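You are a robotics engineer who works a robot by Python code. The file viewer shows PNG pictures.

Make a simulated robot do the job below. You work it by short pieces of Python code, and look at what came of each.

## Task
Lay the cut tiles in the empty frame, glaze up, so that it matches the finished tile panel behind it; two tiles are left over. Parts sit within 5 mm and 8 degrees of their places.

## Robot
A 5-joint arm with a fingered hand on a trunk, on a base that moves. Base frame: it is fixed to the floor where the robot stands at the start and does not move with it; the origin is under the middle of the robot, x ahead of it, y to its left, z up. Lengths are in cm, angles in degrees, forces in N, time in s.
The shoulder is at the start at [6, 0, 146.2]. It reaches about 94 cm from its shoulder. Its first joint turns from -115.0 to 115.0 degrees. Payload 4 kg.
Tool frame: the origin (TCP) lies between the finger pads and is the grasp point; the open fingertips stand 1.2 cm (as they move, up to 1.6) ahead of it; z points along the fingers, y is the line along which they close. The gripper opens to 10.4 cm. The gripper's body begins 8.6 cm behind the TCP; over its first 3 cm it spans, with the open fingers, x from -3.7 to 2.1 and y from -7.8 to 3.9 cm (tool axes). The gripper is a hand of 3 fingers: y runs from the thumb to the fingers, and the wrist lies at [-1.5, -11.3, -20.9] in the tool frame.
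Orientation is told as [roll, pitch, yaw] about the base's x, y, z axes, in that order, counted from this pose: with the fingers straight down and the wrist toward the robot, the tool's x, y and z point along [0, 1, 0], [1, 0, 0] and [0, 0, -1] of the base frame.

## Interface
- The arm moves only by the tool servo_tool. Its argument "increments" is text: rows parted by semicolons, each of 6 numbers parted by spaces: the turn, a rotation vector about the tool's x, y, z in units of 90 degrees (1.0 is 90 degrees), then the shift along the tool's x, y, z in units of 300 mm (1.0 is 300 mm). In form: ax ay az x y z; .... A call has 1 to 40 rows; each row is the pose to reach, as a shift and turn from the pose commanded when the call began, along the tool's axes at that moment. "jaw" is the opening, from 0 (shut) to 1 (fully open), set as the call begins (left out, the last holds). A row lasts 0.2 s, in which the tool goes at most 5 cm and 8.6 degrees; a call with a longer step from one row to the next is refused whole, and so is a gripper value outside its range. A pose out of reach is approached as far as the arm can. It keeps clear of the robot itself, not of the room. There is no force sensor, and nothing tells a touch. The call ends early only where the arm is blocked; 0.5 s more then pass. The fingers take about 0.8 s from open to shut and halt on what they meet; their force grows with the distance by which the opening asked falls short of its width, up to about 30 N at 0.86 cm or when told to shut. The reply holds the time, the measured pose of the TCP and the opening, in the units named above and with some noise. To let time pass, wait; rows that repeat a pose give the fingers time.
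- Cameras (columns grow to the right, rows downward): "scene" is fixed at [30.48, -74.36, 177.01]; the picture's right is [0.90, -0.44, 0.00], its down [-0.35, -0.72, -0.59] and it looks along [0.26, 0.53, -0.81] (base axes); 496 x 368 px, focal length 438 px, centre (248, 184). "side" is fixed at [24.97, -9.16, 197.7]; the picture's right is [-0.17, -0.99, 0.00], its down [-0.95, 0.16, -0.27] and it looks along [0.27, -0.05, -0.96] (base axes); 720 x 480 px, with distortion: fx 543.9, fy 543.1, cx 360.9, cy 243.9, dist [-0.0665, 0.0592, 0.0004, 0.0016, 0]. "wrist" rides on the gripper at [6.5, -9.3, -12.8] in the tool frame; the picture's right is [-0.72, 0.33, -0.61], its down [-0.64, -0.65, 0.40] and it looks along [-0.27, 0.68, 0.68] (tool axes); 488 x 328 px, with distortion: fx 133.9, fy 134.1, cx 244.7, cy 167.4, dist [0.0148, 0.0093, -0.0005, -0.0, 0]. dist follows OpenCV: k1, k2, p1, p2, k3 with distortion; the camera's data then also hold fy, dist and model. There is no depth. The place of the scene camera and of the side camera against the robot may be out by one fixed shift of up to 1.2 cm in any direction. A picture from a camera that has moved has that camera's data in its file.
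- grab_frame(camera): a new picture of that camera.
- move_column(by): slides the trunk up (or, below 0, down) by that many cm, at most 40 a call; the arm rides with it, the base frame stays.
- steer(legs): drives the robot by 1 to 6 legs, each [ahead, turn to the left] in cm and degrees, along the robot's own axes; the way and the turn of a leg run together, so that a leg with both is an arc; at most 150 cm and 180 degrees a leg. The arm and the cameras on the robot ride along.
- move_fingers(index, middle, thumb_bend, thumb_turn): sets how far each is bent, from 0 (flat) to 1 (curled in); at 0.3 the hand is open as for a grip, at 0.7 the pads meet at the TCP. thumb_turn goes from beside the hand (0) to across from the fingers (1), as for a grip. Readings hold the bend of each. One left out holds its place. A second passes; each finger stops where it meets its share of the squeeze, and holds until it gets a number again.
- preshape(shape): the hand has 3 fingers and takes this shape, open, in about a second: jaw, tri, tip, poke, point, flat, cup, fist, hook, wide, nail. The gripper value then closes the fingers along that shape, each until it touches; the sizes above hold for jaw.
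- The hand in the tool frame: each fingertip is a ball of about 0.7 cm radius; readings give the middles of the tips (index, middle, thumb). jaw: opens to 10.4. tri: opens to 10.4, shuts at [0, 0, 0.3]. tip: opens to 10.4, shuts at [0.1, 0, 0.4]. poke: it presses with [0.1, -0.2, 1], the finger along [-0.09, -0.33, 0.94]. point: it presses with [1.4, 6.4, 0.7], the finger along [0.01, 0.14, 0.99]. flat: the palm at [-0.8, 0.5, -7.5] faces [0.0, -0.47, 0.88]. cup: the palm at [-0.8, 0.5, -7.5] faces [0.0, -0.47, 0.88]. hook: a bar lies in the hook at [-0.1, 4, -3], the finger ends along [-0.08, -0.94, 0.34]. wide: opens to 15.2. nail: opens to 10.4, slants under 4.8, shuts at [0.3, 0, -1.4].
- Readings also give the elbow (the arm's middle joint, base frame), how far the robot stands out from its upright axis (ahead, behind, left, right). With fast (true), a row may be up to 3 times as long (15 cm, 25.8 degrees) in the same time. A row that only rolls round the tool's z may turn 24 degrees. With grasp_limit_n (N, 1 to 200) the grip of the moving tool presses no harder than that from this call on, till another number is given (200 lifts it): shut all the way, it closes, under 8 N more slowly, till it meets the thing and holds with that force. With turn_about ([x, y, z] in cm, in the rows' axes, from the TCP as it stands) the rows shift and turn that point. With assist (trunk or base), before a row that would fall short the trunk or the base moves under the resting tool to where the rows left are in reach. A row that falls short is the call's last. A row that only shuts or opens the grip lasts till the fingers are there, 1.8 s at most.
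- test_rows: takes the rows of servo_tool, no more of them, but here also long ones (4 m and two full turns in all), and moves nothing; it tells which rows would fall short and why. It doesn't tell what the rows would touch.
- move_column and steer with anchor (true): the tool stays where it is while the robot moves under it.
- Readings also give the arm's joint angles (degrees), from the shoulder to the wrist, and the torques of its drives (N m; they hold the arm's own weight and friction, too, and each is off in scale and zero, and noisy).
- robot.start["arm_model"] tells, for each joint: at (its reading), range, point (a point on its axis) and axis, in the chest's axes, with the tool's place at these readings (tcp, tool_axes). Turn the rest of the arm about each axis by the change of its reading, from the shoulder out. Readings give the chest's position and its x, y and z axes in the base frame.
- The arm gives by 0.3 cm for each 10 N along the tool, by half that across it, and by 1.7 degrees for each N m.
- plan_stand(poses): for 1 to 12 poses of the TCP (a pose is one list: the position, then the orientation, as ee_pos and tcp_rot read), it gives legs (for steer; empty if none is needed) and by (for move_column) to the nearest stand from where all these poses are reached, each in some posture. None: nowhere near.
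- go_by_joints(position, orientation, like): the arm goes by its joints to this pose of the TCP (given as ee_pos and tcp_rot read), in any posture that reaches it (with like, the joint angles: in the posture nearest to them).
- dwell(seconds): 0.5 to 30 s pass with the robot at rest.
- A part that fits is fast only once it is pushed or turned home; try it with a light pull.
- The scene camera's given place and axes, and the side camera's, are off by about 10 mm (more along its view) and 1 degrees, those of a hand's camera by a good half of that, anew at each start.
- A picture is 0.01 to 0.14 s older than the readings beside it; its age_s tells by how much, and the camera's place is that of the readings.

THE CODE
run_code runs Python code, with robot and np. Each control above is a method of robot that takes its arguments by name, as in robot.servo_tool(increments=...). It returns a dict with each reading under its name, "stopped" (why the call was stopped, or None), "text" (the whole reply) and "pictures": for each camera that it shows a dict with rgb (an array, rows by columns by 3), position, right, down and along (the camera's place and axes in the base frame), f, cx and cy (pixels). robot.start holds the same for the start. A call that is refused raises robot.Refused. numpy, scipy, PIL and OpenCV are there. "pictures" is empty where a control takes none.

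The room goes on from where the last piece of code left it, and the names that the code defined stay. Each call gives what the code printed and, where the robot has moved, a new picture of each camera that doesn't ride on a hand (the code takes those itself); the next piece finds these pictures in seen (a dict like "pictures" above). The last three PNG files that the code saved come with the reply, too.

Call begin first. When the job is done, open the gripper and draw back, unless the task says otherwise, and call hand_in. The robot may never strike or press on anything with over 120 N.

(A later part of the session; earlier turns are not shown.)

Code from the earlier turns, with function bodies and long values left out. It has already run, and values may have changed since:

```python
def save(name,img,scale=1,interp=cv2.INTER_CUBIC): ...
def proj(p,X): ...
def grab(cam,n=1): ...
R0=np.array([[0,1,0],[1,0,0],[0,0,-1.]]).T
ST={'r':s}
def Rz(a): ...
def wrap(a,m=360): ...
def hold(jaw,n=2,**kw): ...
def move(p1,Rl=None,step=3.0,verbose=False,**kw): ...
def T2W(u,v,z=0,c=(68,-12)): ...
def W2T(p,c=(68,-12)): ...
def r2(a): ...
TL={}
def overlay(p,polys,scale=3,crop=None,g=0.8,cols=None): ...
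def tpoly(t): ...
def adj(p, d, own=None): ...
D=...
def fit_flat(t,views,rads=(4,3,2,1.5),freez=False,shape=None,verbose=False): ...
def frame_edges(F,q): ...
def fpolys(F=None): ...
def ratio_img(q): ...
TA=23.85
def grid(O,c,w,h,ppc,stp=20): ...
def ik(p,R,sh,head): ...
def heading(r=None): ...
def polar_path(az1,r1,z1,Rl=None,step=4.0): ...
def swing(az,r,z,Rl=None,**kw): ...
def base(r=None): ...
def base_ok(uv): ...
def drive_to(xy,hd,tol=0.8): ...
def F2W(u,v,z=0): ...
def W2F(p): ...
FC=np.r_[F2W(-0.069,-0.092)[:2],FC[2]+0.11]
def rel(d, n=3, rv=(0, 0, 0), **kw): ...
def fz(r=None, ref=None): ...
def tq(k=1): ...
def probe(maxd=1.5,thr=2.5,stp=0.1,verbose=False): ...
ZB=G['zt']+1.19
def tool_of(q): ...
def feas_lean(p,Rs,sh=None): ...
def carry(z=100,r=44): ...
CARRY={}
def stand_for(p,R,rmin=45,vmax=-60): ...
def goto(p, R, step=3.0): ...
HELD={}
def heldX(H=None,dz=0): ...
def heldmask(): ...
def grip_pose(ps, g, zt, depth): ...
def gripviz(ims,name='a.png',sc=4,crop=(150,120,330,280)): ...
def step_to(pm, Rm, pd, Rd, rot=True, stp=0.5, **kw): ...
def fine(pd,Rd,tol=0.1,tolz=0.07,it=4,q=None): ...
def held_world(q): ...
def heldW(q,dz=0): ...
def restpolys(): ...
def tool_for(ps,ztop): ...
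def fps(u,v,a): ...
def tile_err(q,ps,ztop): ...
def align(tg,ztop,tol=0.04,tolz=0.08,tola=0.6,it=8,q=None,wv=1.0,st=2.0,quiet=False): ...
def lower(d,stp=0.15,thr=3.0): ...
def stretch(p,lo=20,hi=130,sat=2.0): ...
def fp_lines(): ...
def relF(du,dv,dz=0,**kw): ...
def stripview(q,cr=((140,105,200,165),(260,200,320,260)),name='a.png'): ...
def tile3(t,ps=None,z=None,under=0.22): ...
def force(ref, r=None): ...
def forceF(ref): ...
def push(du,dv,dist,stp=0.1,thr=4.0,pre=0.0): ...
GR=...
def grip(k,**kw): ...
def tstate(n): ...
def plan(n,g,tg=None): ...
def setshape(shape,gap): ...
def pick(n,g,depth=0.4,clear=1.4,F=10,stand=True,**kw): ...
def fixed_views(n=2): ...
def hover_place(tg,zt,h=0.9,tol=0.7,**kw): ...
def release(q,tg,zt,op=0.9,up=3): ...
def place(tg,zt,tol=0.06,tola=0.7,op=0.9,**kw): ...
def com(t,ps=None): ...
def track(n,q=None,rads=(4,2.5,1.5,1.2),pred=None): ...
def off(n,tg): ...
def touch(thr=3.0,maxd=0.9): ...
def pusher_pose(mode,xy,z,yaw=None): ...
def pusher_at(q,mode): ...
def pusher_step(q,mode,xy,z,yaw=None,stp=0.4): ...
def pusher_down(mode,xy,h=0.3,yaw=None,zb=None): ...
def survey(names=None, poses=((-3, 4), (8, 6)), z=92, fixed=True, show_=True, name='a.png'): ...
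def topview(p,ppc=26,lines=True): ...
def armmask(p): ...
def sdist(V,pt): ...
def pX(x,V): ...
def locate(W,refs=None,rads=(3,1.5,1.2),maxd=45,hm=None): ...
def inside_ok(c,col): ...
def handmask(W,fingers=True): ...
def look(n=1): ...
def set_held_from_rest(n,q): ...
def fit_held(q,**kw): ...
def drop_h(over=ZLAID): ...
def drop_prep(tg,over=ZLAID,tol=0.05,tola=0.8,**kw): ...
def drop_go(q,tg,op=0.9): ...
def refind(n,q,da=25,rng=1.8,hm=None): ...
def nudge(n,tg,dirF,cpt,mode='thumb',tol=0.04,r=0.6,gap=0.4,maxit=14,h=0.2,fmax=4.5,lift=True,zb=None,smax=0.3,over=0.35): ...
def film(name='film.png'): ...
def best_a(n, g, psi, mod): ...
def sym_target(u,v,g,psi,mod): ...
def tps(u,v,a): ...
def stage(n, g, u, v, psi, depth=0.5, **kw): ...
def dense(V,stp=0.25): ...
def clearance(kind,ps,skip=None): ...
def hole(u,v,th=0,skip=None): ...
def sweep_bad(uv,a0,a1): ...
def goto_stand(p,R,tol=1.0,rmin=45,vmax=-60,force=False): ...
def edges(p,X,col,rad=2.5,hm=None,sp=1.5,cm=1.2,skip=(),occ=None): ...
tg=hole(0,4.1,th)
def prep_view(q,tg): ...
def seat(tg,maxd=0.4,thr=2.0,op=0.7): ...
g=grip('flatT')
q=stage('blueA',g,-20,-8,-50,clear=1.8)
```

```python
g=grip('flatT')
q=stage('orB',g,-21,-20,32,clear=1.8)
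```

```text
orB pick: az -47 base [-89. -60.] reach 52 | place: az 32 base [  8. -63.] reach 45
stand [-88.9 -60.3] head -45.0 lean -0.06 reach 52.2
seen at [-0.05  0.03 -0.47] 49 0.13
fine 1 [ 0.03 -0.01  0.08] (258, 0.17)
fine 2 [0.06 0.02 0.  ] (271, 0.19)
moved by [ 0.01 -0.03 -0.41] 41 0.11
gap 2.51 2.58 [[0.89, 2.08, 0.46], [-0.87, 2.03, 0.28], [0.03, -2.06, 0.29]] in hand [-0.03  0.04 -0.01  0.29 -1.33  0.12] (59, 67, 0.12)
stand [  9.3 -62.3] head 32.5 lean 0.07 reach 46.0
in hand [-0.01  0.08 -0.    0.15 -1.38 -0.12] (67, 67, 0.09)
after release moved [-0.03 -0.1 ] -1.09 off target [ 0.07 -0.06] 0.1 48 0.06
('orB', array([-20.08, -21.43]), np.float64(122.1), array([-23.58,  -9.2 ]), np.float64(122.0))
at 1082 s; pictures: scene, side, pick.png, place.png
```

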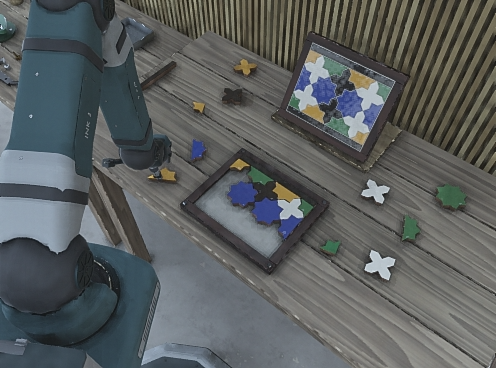

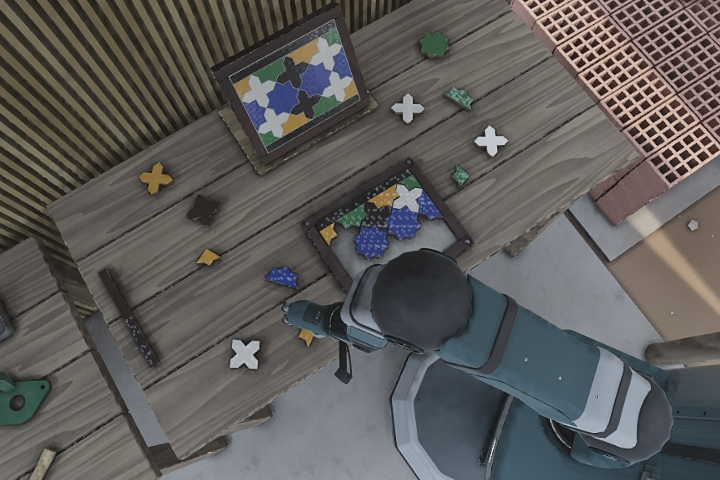

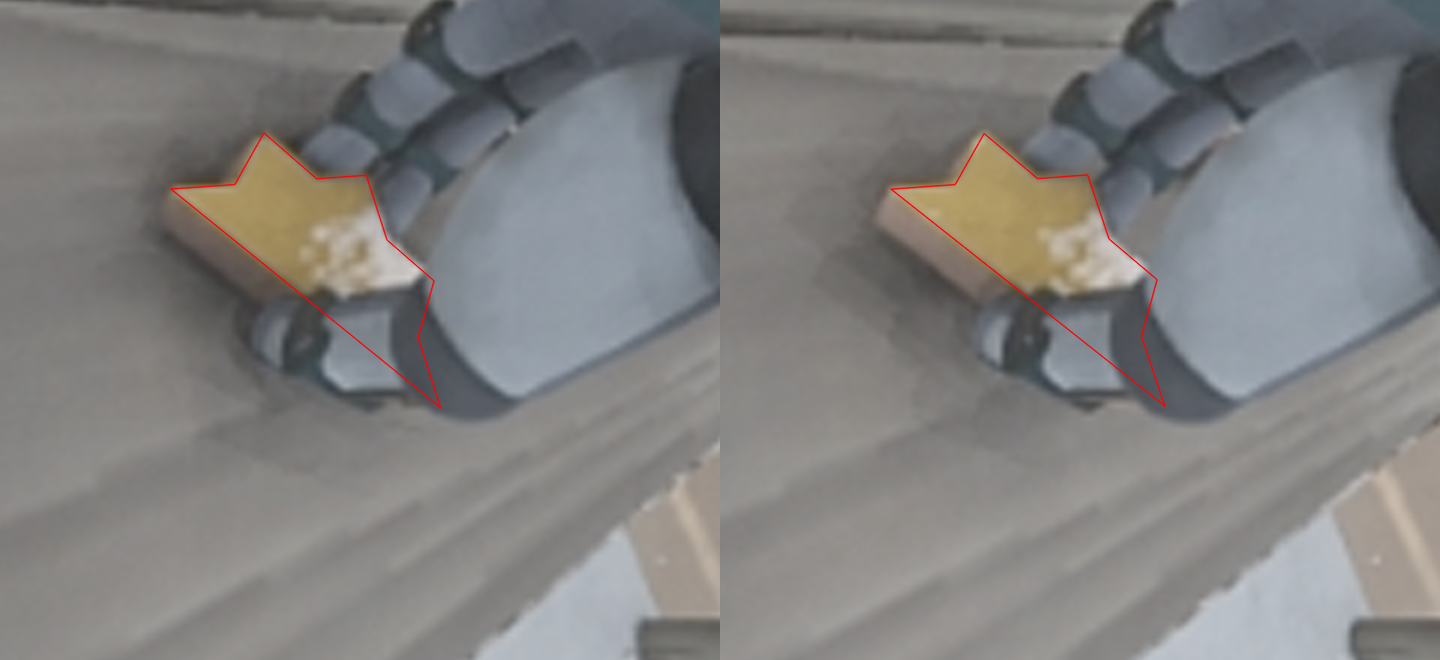

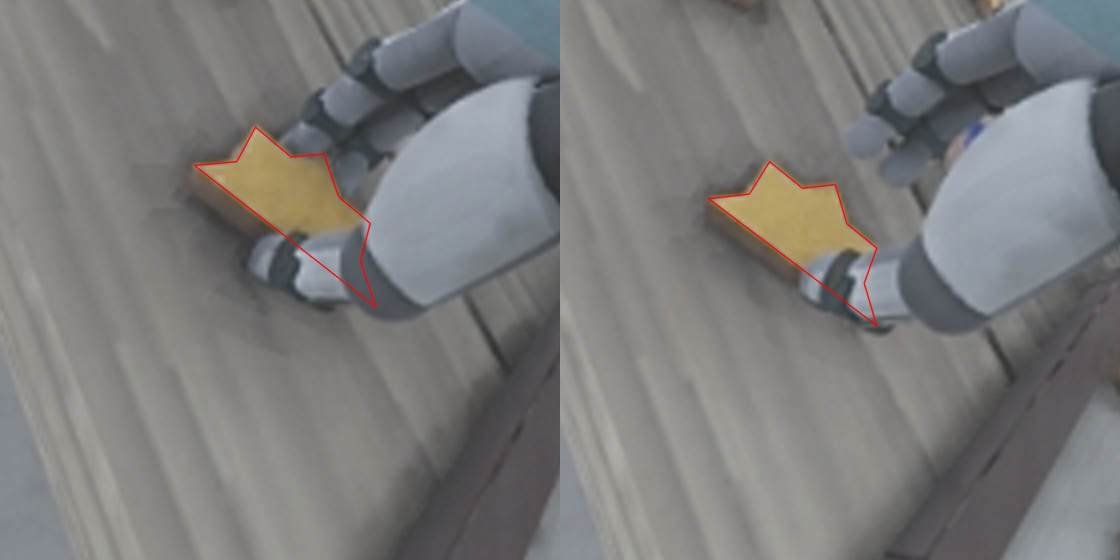

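```python
g=grip('qy',a=-90)
q=stage('qoB',g,-32,-9,-48)
```

```text
qoB pick: az 27 base [  3. -60.] reach 66 | place: az -48 base [-86. -60.] reach 68
stand [  3.4 -60. ] head 29.1 lean -0.03 reach 67.2
seen at [-0.05  0.03  0.05] 38 0.12
fine 1 [0.06 0.07 0.08] (186, 0.11)
fine 2 [ 0.01 -0.03  0.04] (158, 0.11)
moved by [ 0.24  0.1  -0.36] 35 0.09
gap 2.33 2.33 [[0.08, 1.9, 0.46], [-0.95, -0.3, -5.85], [-0.03, -1.82, 0.27]] in hand [ 0.01 -0.02 -0.    0.69 -0.74 -0.22] (46, 46, 0.15)
stand [-85.5 -61. ] head -47.1 lean 0.03 reach 68.4
in hand [-0.09  0.09  0.    0.58 -0.17 -2.53] (31, 49, 0.11)
after release moved [-0.21 -0.01] -0.95 off target [-0.21  0.07] 0.14 27 0.07
('qoB', array([-30.09,  -9.18]), np.float64(132.1), array([-33.59,   3.07]), np.float64(132.1))
at 1130 s; pictures: scene, side, pick.png, place.png
```

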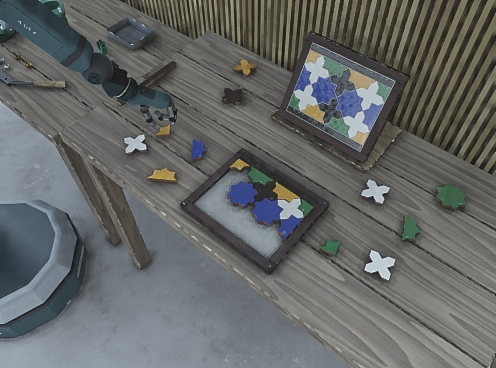

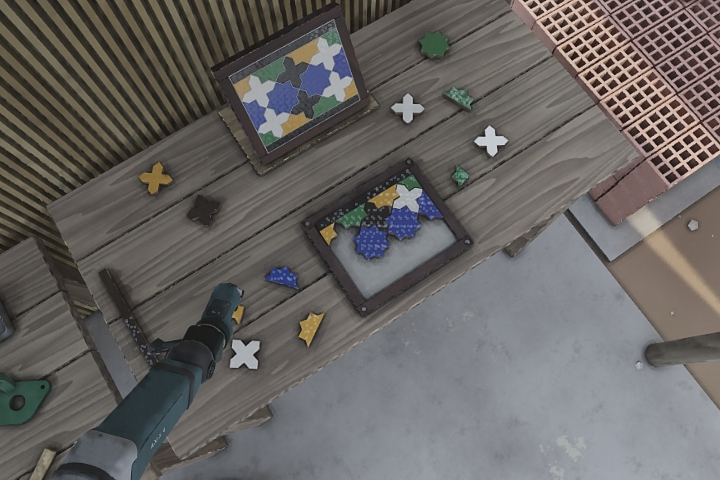

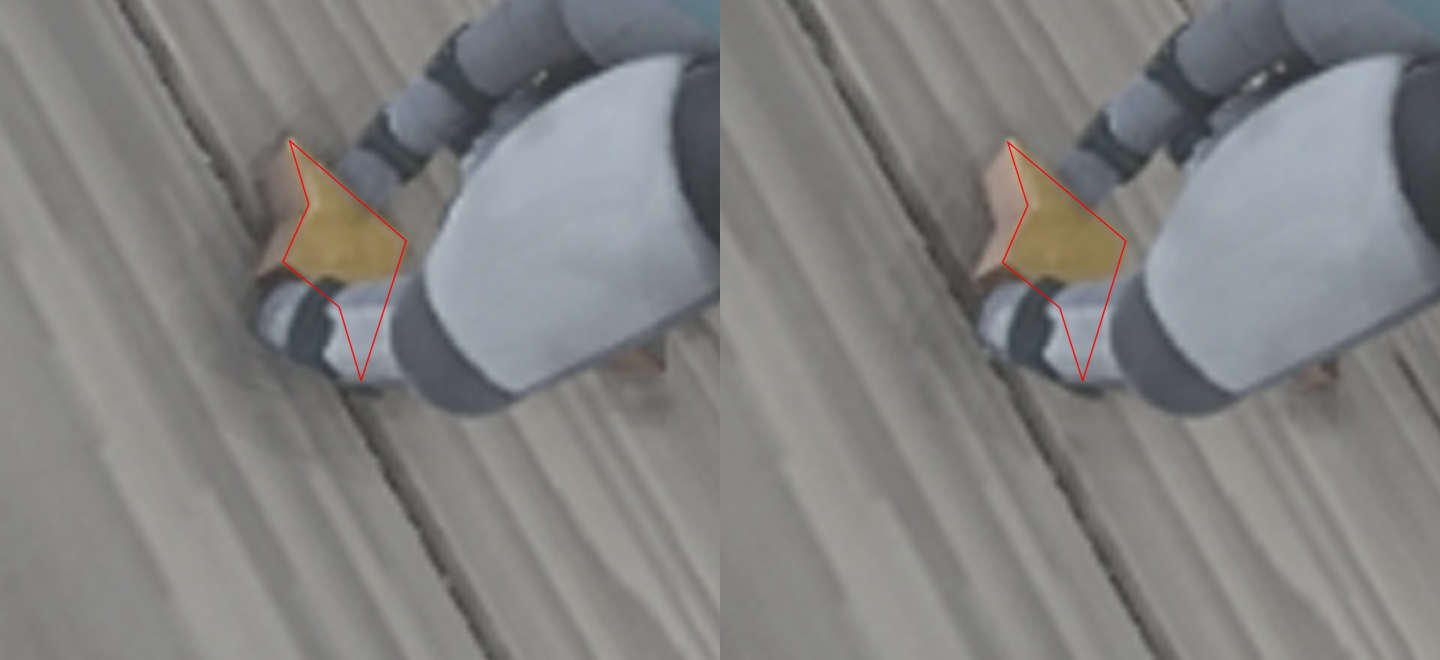

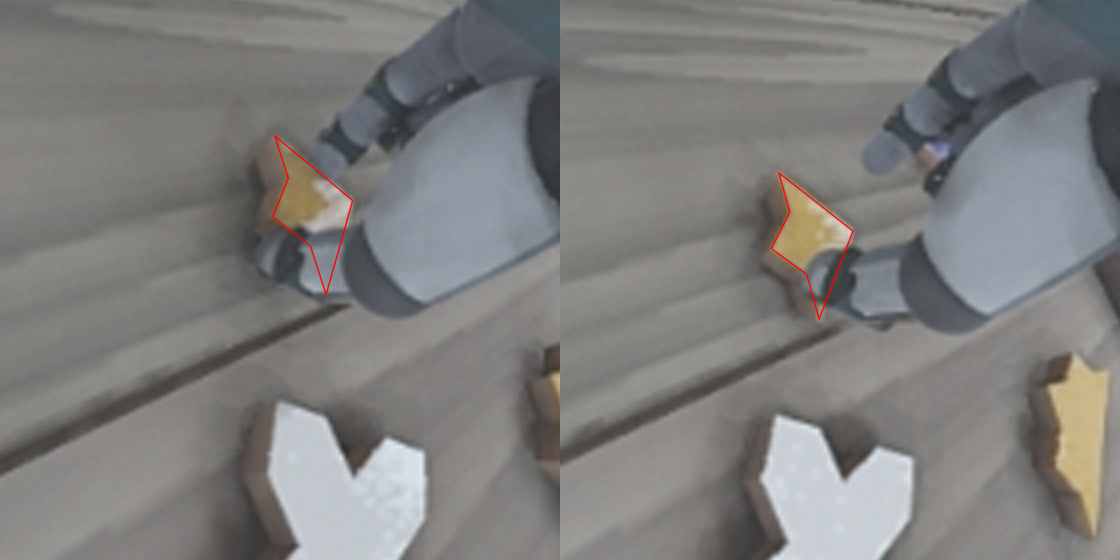

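```python
g=grip('qx',a=0); tg=fps(12.02,-8.02,90); plan('qoB',g,tg)
q=pick('qoB',g,depth=0.35)
q=place(tg,ZB,tol=0.07,tola=1.2,op=0.55)
```

```text
qoB pick: az 42 base [ 16. -60.] reach 64 | place: az 0 base [ 15. -70.] reach 45
stand [ 16.4 -61.2] head 39.6 lean -0.05 reach 65.1
seen at [-0.04 -0.02  0.48] 39 0.08
fine 1 [-0.08 -0.04 -0.1 ] (255, 0.09)
fine 3 [-0.03 -0.01  0.04] (263, 0.1)
moved by [-0.01  0.07  0.38] 33 0.12
gap 2.38 2.38 [[0.02, 1.65, 0.33], [-0.78, -0.34, -5.88], [0.02, -1.96, 0.25]] in hand [-0.02  0.02  0.03  0.81  0.04 -0.28] (48, 49, 0.11)
stand [ 14.7 -70.6] head -1.9 lean -0.03 reach 45.8
in hand [0.03 0.02 0.   0.67 0.57 1.23] (45, 48, 0.07)
  al 0 [-0.17 -0.08  1.48] -1.56 [ 0.8 -0.1] (482, 0.16) (45, 48, 0.08)
  al 1 [ 0.18 -0.05 -0.16] 1.36 [-1.8  0.4] (513, 0.15) (47, 50, 0.11)
  al 2 [0.01 0.03 0.08] 0.41 [0.1 0.2] (502, 0.16) (46, 49, 0.1)
  al 0 [0.01 0.02 0.67] 0.35 [0.2 0.1] (502, 0.16) (47, 49, 0.11)
  al 1 [-0.11 -0.01  0.09] 0.22 [-0.1  0.4] (512, 0.16) (47, 49, 0.09)
  al 2 [ 0.01  0.01 -0.02] 0.66 [-0.5 -0.1] (523, 0.17) (46, 49, 0.1)
after release moved [-0.08 -0.08] 0.27 off target [-0.06 -0.05] 0.93 37 0.13
at 1175 s; pictures: scene, side, pick.png, place.png
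```

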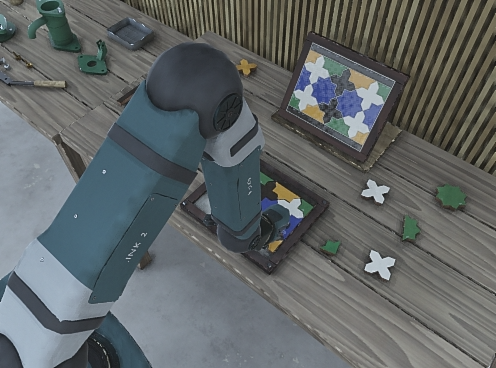

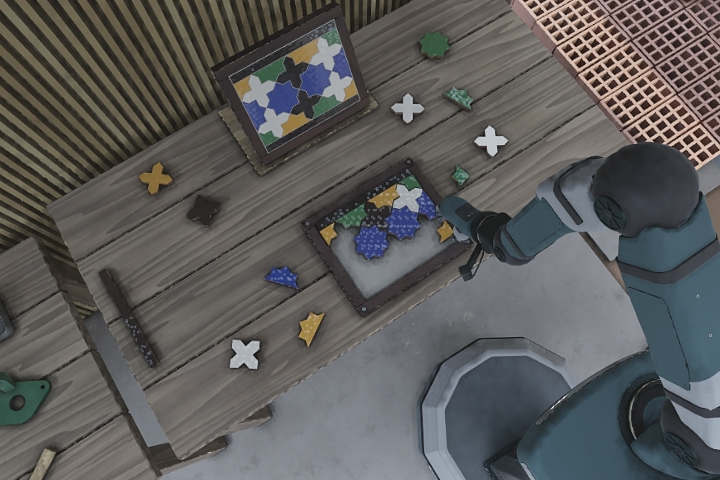

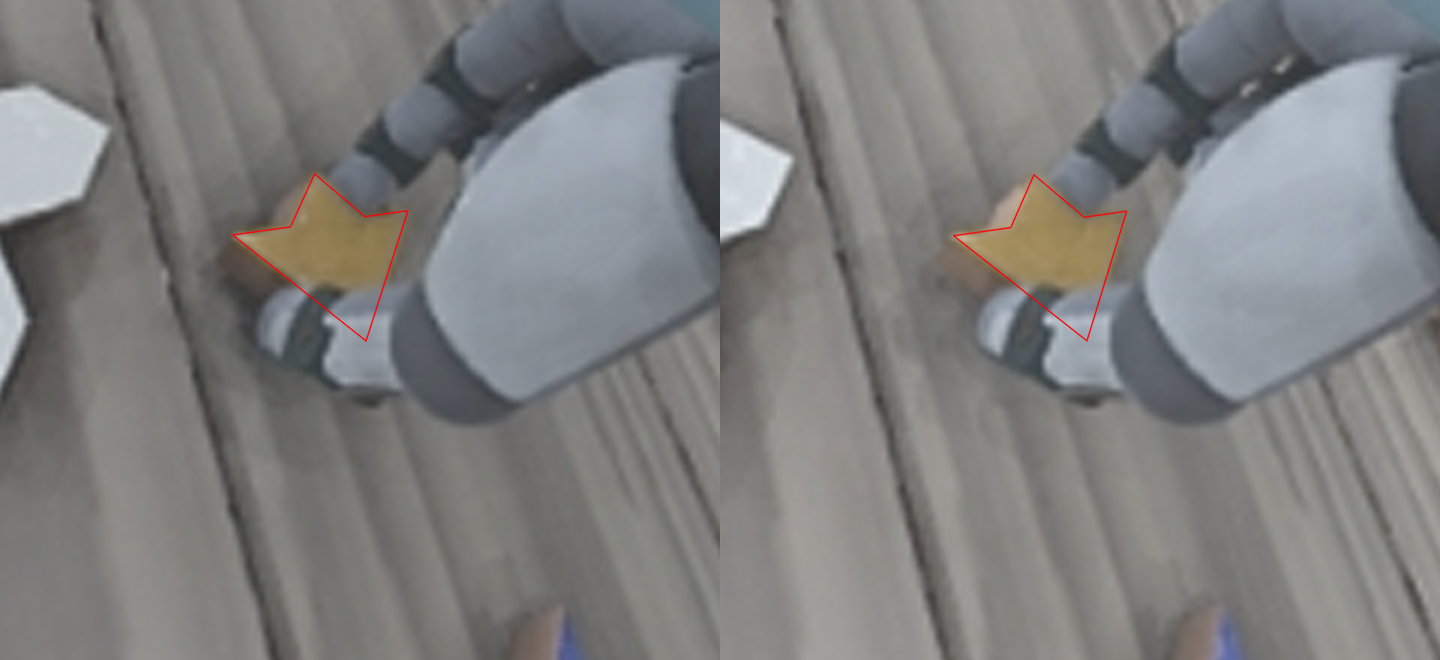

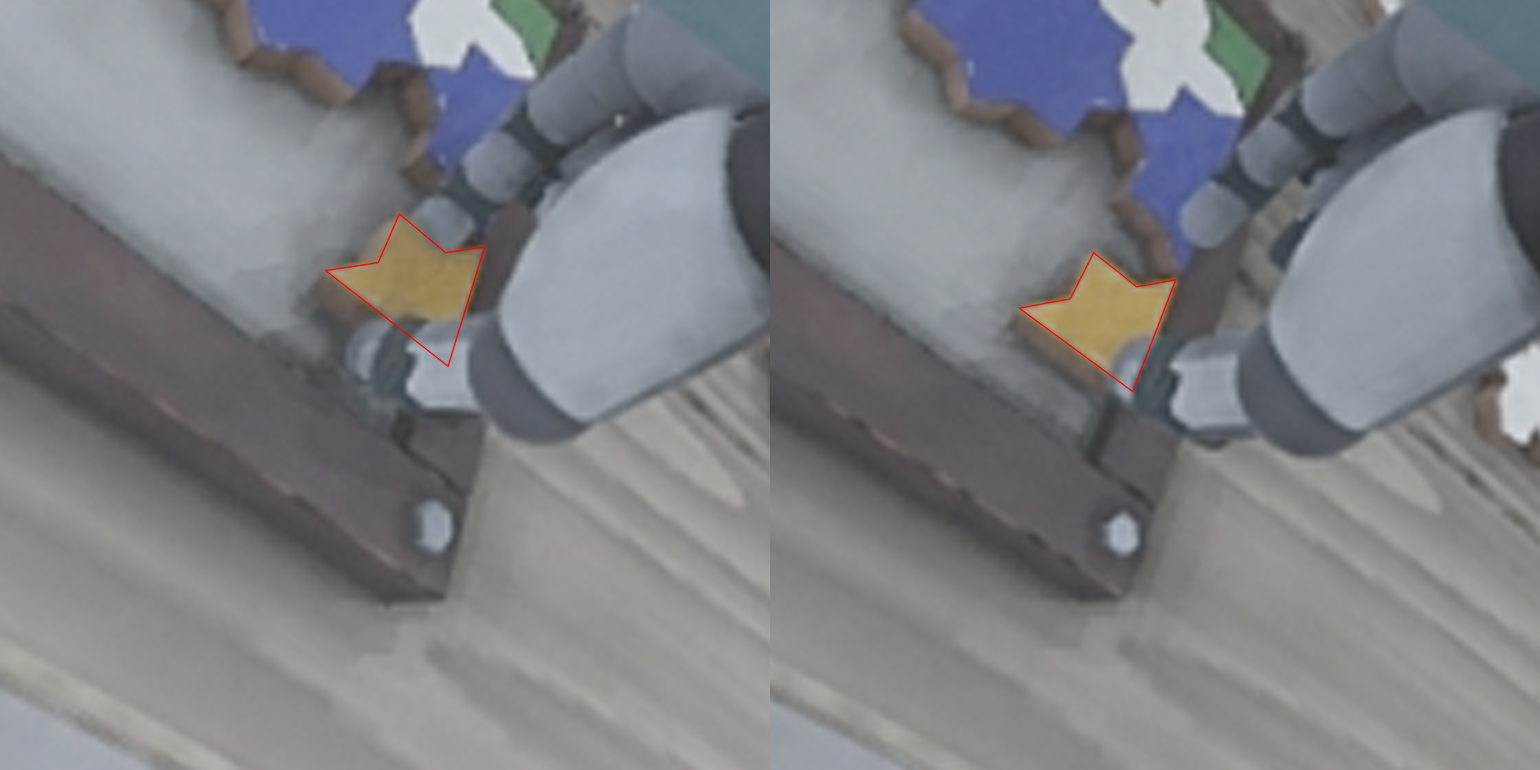

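```python
g=grip('qx',a=0)
q=stage('qgB',g,-32,-9,-48)
```

```text
qgB pick: az 14 base [ 39. -60.] reach 46 | place: az -48 base [-86. -60.] reach 68
stand [ 38.7 -59.5] head 12.5 lean 0.04 reach 45.4
seen at [-0.03  0.01 -0.56] 44 0.15
fine 1 [-0.06 -0.07  0.08] (874, 0.15)
fine 2 [0.01 0.02 0.04] (874, 0.16)
moved by [ 0.06 -0.01  1.17] 35 0.24
gap 2.17 2.18 [[0.06, 1.71, 0.38], [-0.82, -0.19, -5.9], [-0.09, -1.91, 0.33]] in hand [-0.04  0.02  0.09  1.12  2.82  1.48] (48, 48, 0.14)
stand [-93.1 -59.4] head -51.2 lean -0.01 reach 73.2
in hand [-0.08  0.1   0.    0.82  0.06  1.3 ] (33, 49, 0.11)
after release moved [-0.11 -0.05] 0.25 off target [-0.15 -0.14] 0.05 29 0.07
('qgB', array([-32.12, -11.27]), np.float64(42.1), array([-35.62,   0.98]), np.float64(42.0))
at 1222 s; pictures: scene, side, pick.png, place.png
```

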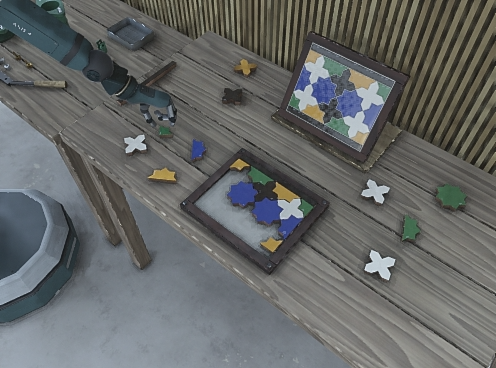

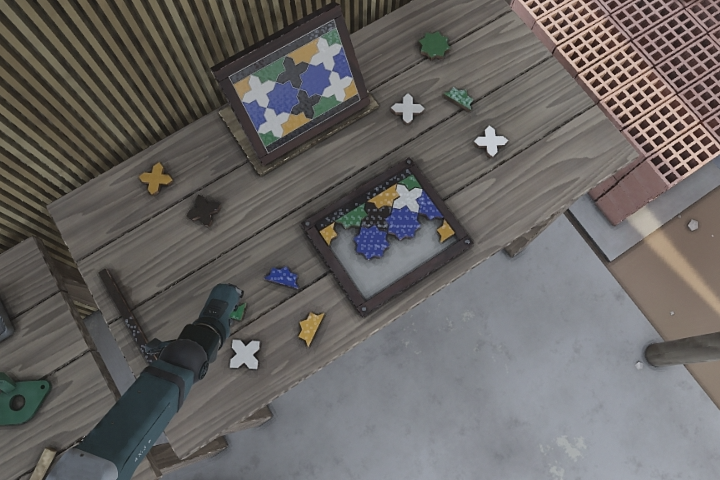

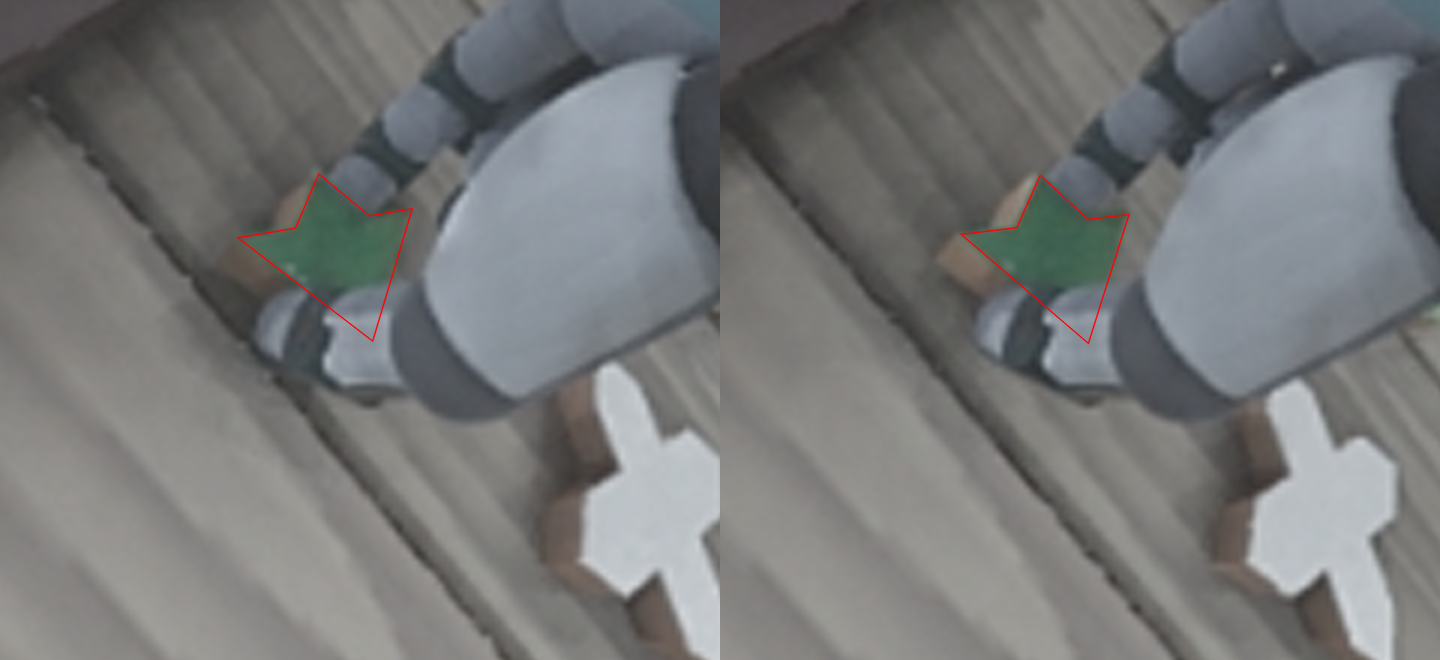

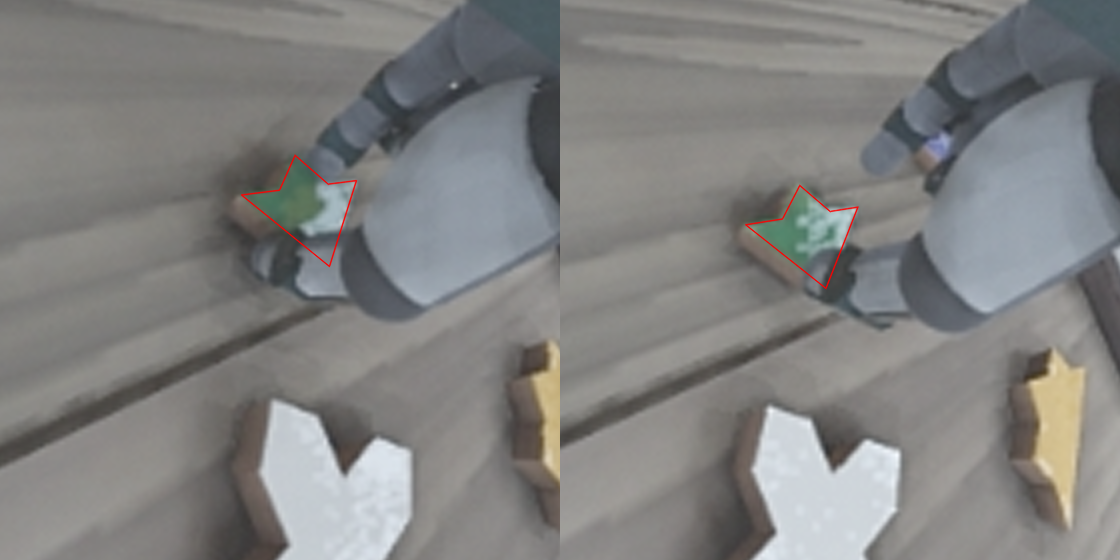

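```python
g=grip('qy',a=90); tg=fps(-12.02,-8.0,0); plan('qgB',g,tg)
q=pick('qgB',g,depth=0.35)
q=place(tg,ZB,tol=0.07,tola=1.2,op=0.55)
```

```text
qgB pick: az 42 base [ 16. -60.] reach 63 | place: az 0 base [ -5. -70.] reach 45
stand [ 16.4 -60.6] head 42.2 lean -0.06 reach 64.5
seen at [0.03 0.03 0.87] 37 0.14
fine 1 [-0.02  0.1   0.04] (259, 0.1)
fine 1 [-0.02  0.05 -0.02] (260, 0.08)
moved by [-0.04 -0.09 -0.31] 34 0.08
gap 2.35 2.35 [[0.07, 1.69, 0.45], [-0.95, -0.35, -5.74], [0.04, -1.95, 0.31]] in hand [-0.03  0.04  0.07  0.77  1.98 -0.55] (48, 48, 0.1)
stand [ -8. -70.] head -1.0 lean -0.07 reach 45.2
in hand [-0.01  0.15  0.01  1.28  2.11 -0.97] (44, 46, 0.11)
  al 0 [-0.09  0.09  1.7 ] 0.64 [-0.1  0.5] (430, 0.15) (45, 47, 0.11)
  al 1 [-0.02  0.07 -0.07] 0.24 [0.3 0.8] (436, 0.16) (46, 47, 0.09)
  al 0 [-0.02  0.07  0.51] 0.22 [0.2 0.8] (436, 0.16) (46, 47, 0.09)
  al 1 [-0.08  0.09  0.01] 0.66 [-0.1  0.8] (436, 0.16) (46, 47, 0.14)
  al 2 [ 0.05 -0.08 -0.11] 0.63 [0.  0.7] (427, 0.15) (46, 47, 0.1)
  al 3 [ 0.06 -0.1   0.09] 0.64 [-0.1  0.8] (430, 0.17) (45, 46, 0.11)
  al 4 [-0.1  -0.02 -0.04] -2.73 [-0.8  0.6] (430, 0.15) (45, 46, 0.13)
  al 5 [-0.02  0.04 -0.09] 1.04 [-2.7 -0.1] (411, 0.16) (44, 47, 0.15)
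  al 6 [-0.04  0.03  0.01] -0.13 [-2.1  0.2] (412, 0.16) (43, 46, 0.17)
after release moved [ 0.07 -0.06] 0.21 off target [ 0.03 -0.02] 0.07 38 0.2
at 1273 s; pictures: scene, side, pick.png, place.png
```

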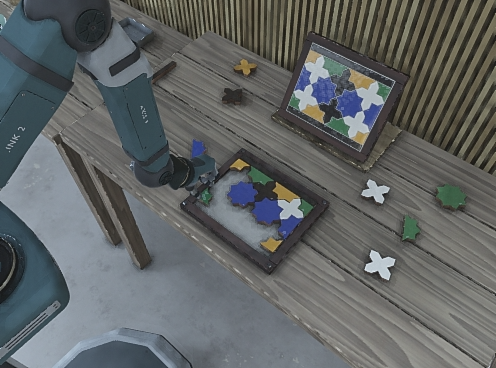

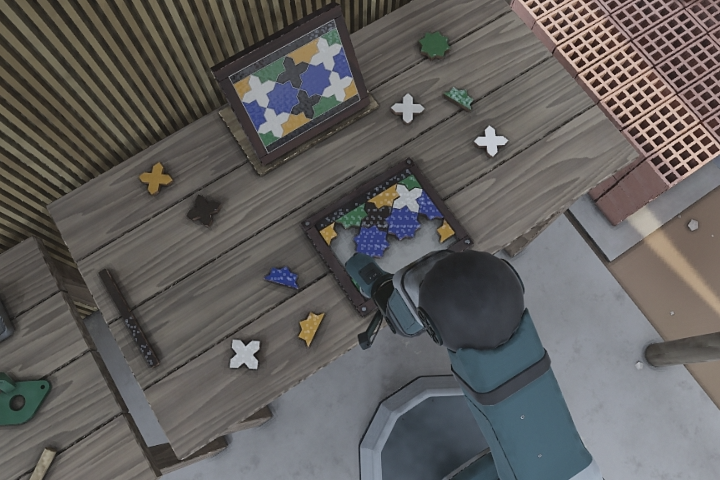

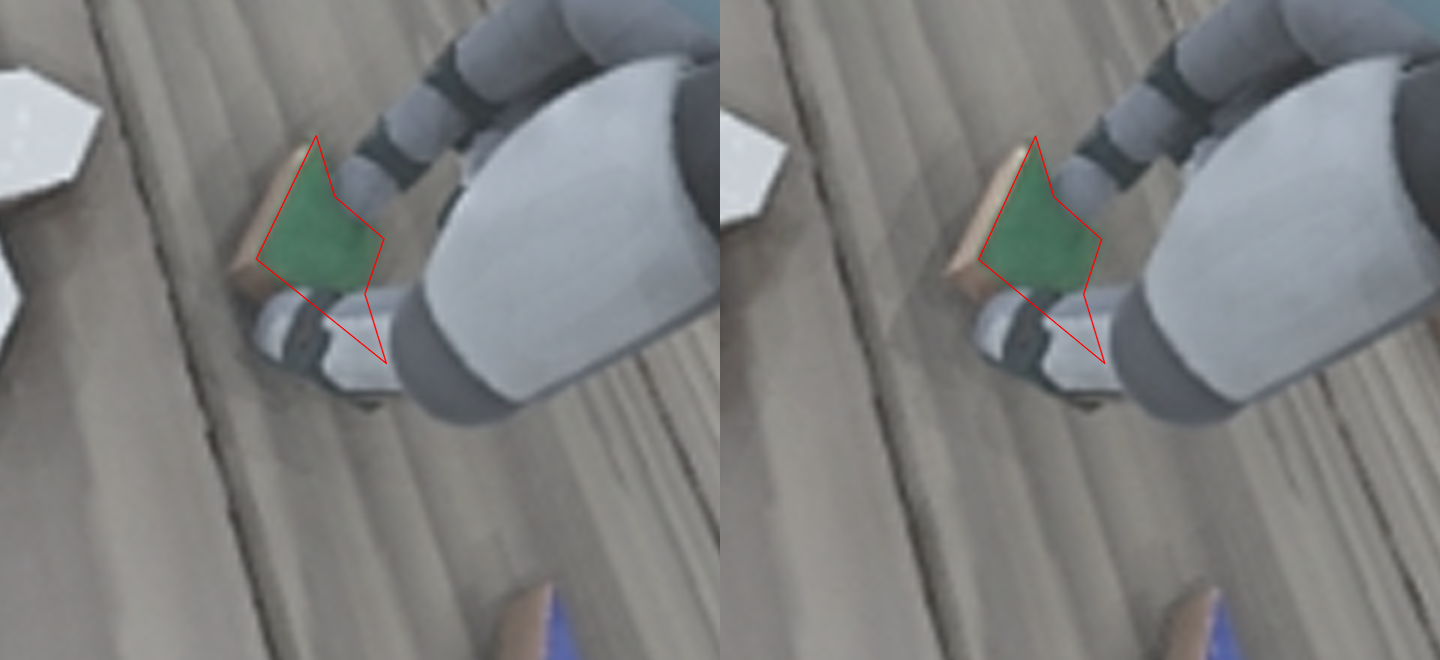

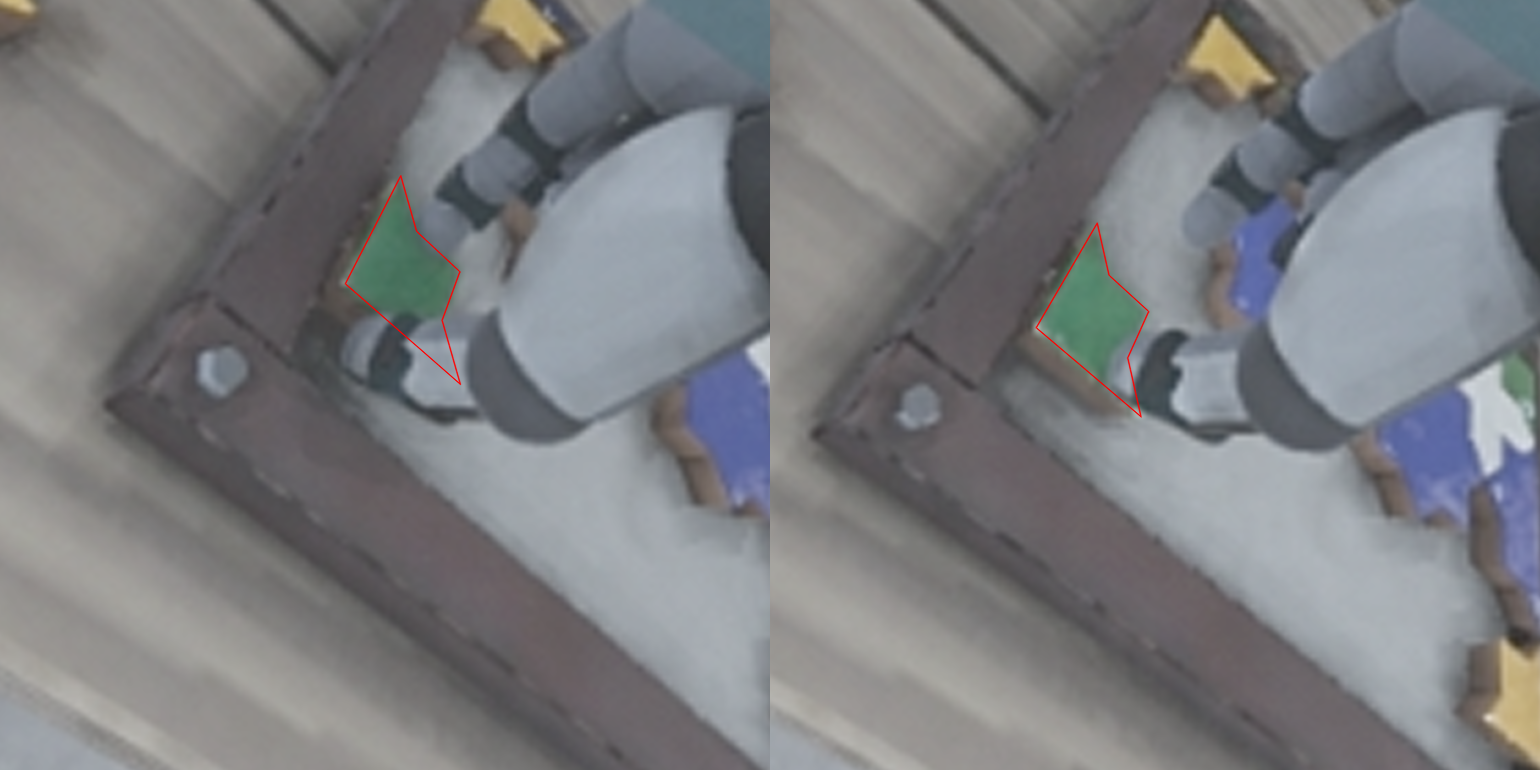

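```python
print(tstate('s2'))
ZBT=85.28-1.1+0.7
c=T2W(-50,6,86); goto_stand(c,Rz(TA+20)@R0,force=True)
t=TL['s2']; c0=W2T(t['ps'][:2]); a0=wrap(t['ps'][2]-TA+90); cor=c0-8.65*np.array([np.cos(np.radians(a0)),np.sin(np.radians(a0))])
def arcpt(a,off_):
    e=np.array([np.cos(np.radians(a)),np.sin(np.radians(a))]); nrm=np.array([-e[1],e[0]]); return T2W(*(cor+12.65*e+off_*nrm))[:2]
t['state']='free'
q,ok=pusher_down('index',arcpt(a0,2.1),h=0.22,zb=ZBT); ref=tq(1)
if ok:
    for da in (0,5,10,15,20,25):
        pusher_step(q,'index',arcpt(a0-da,1.5),ZBT+0.22); q=look(); print(da,W2T(pusher_at(q,'index')).round(2),round(pusher_at(q,'index')[2]-ZBT,2),forceF(ref).round(1))
    t['ps']=np.r_[T2W(*(cor+8.65*np.array([np.cos(np.radians(a0-25)),np.sin(np.radians(a0-25))])))[:2],t['ps'][2]-25]
save('a.png',overlay(q,[tpoly(t)],3,None,0.7))
```

```text
('s2', array([-51.69,   2.35]), np.float64(91.0), array([-55.17,  14.62]), np.float64(90.9))
stand [-24.6 -60.4] head 16.0 lean 0.02 reach 65.1
  pusher err [ 0.03 -0.04 -0.07] -0.1
0 [-53.27   6.2 ] 0.36 [-0.2 -0.1  0.2]
5 [-52.07   6.49] 0.15 [-0.7  0.4 -0.6]
10 [-51.11   6.41] 0.23 [-0.4  0.4 -0.5]
15 [-49.9    6.43] 0.18 [-0.4  0.8 -0.7]
20 [-49.     6.07] 0.21 [-1.   0.   0.4]
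25 [-47.5    5.76] 0.08 [-0.5  0.4  0.8]
at 1306 s; pictures: scene, side, a.png
```

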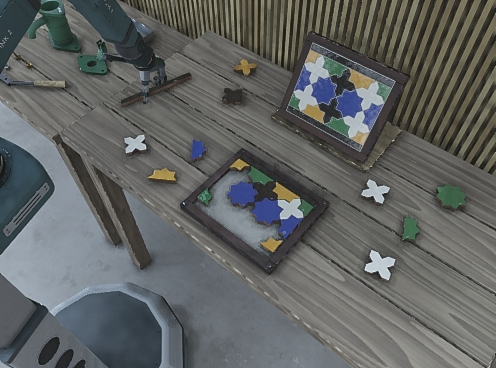

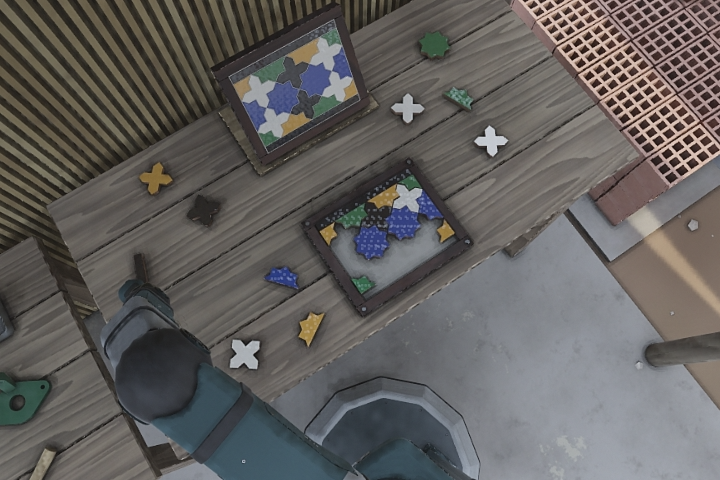

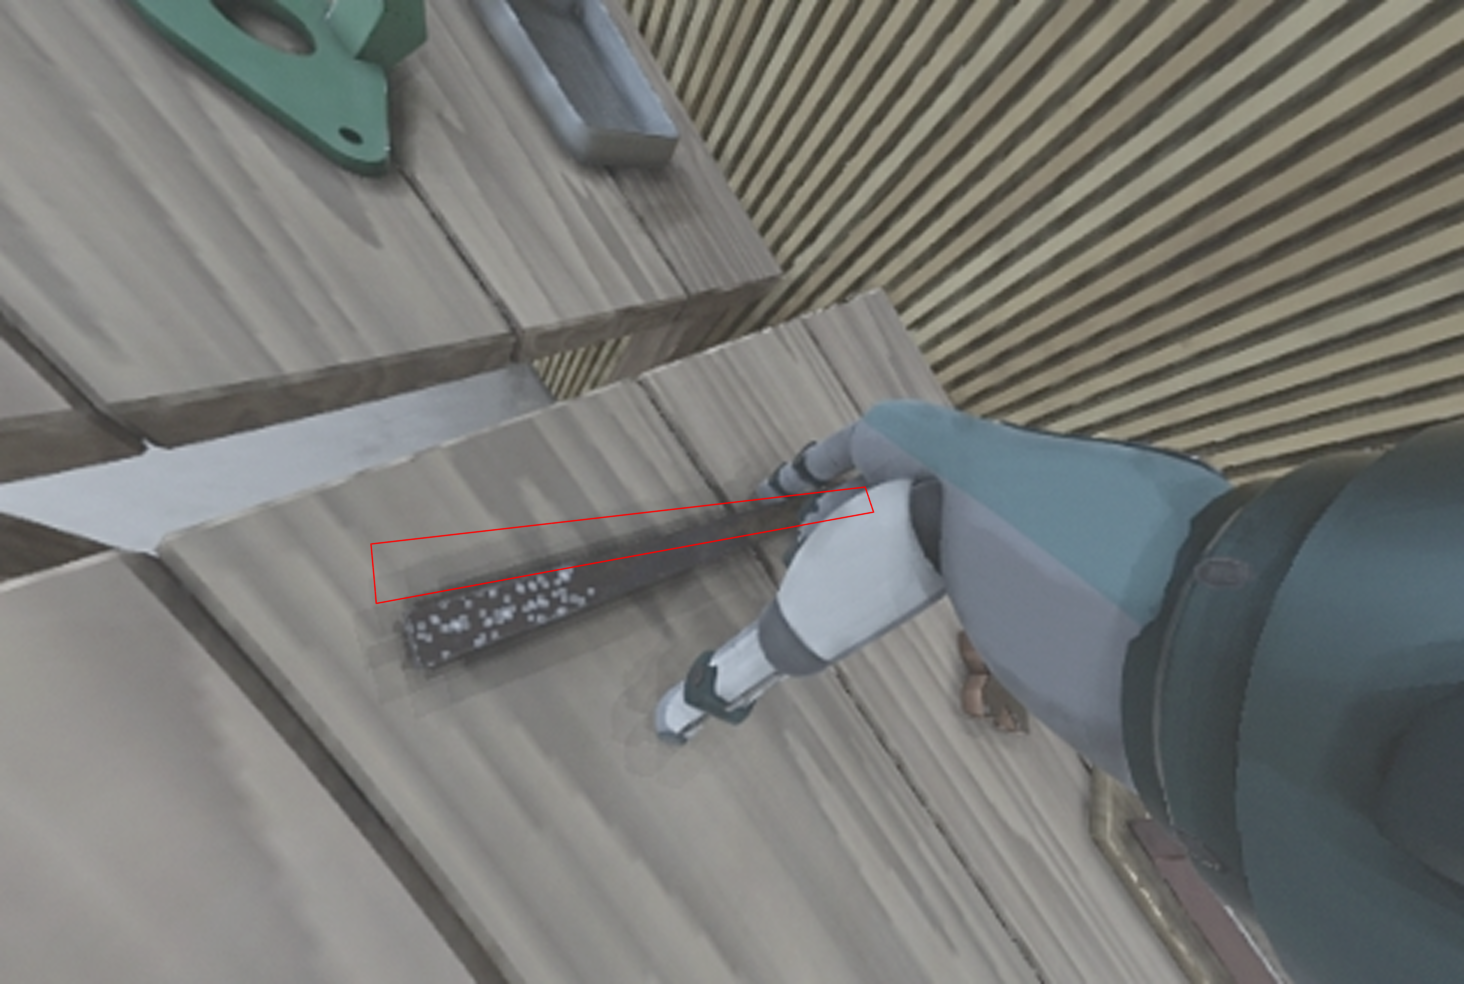

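```python
t['ps'][2]+=7; refind('s2',q,da=10,rng=3,hm=q['hm']); Sx,Cx=fixed_views(1)
o=fit_flat(t,[(q,q['hm']),(Sx,armmask(Sx)),(Cx,armmask(Cx))]); t['ps']=o[0][:3]; print(tstate('s2'),o[1:])
for k in range(9):
    c0=W2T(t['ps'][:2]); a=wrap(t['ps'][2]-TA+90)
    if a<45: break
    e=np.array([np.cos(np.radians(a)),np.sin(np.radians(a))]); nrm=np.array([-e[1],e[0]])
    pa=W2T(pusher_at(q,'index')); sc_=(pa-c0)@e
    pusher_step(q,'index',T2W(*(pa-1.2*nrm-0.05*e))[:2],ZBT+0.22); q=look()
    da=np.degrees(1.2/(sc_+11.5)); cor=c0-11.5*e; t['ps']=np.r_[T2W(*(cor+r2(-da)@(c0-cor)))[:2],t['ps'][2]-da]
    refind('s2',q,da=3,rng=1,hm=q['hm']); o=fit_flat(t,[(q,q['hm'])]); t['ps']=o[0][:3]; print(round(sc_,1),tstate('s2')[1:3],o[1])
rel(np.r_[T2W(*nrm)[:2]-T2W(0,0)[:2],0]*0.5); rel((0,0,5),n=4); q=look()
move(T2W(-30,0,98)); Sx,Cx=fixed_views(2)
o=fit_flat(t,[(q,q['hm']),(Sx,armmask(Sx)),(Cx,armmask(Cx))]); t['ps']=o[0][:3]; t['state']='rest'; print(tstate('s2'),o[1:])
save('a.png',np.hstack([overlay(q,[tpoly(t)],3,(60,80,340,328),0.7),overlay(Sx,[tpoly(t)],4.65,(80,240,220,400),0.7)[:744]]))
```

```text
('s2', array([-47.73,   1.84]), np.float64(73.4), array([-51.22,  14.11]), np.float64(73.4)) (106, np.float64(0.2080683037661038))
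3.8 (array([-46.87,   1.36]), np.float64(70.4)) 94
4.0 (array([-46.08,   1.13]), np.float64(67.8)) 91
4.0 (array([-45.31,   0.81]), np.float64(64.9)) 68
4.0 (array([-44.29,   0.33]), np.float64(59.3)) 60
3.9 (array([-43.63,  -0.22]), np.float64(58.5)) 43
3.8 (array([-42.38,  -1.17]), np.float64(50.6)) 84
3.6 (array([-41.78,  -1.57]), np.float64(45.5)) 78
3.5 (array([-41.06,  -2.29]), np.float64(40.9)) 75
('s2', array([-40.97,  -2.14]), np.float64(41.4), array([-44.46,  10.11]), np.float64(41.3)) (159, np.float64(0.32705508791314697))
at 1322 s; pictures: scene, side, a.png
```

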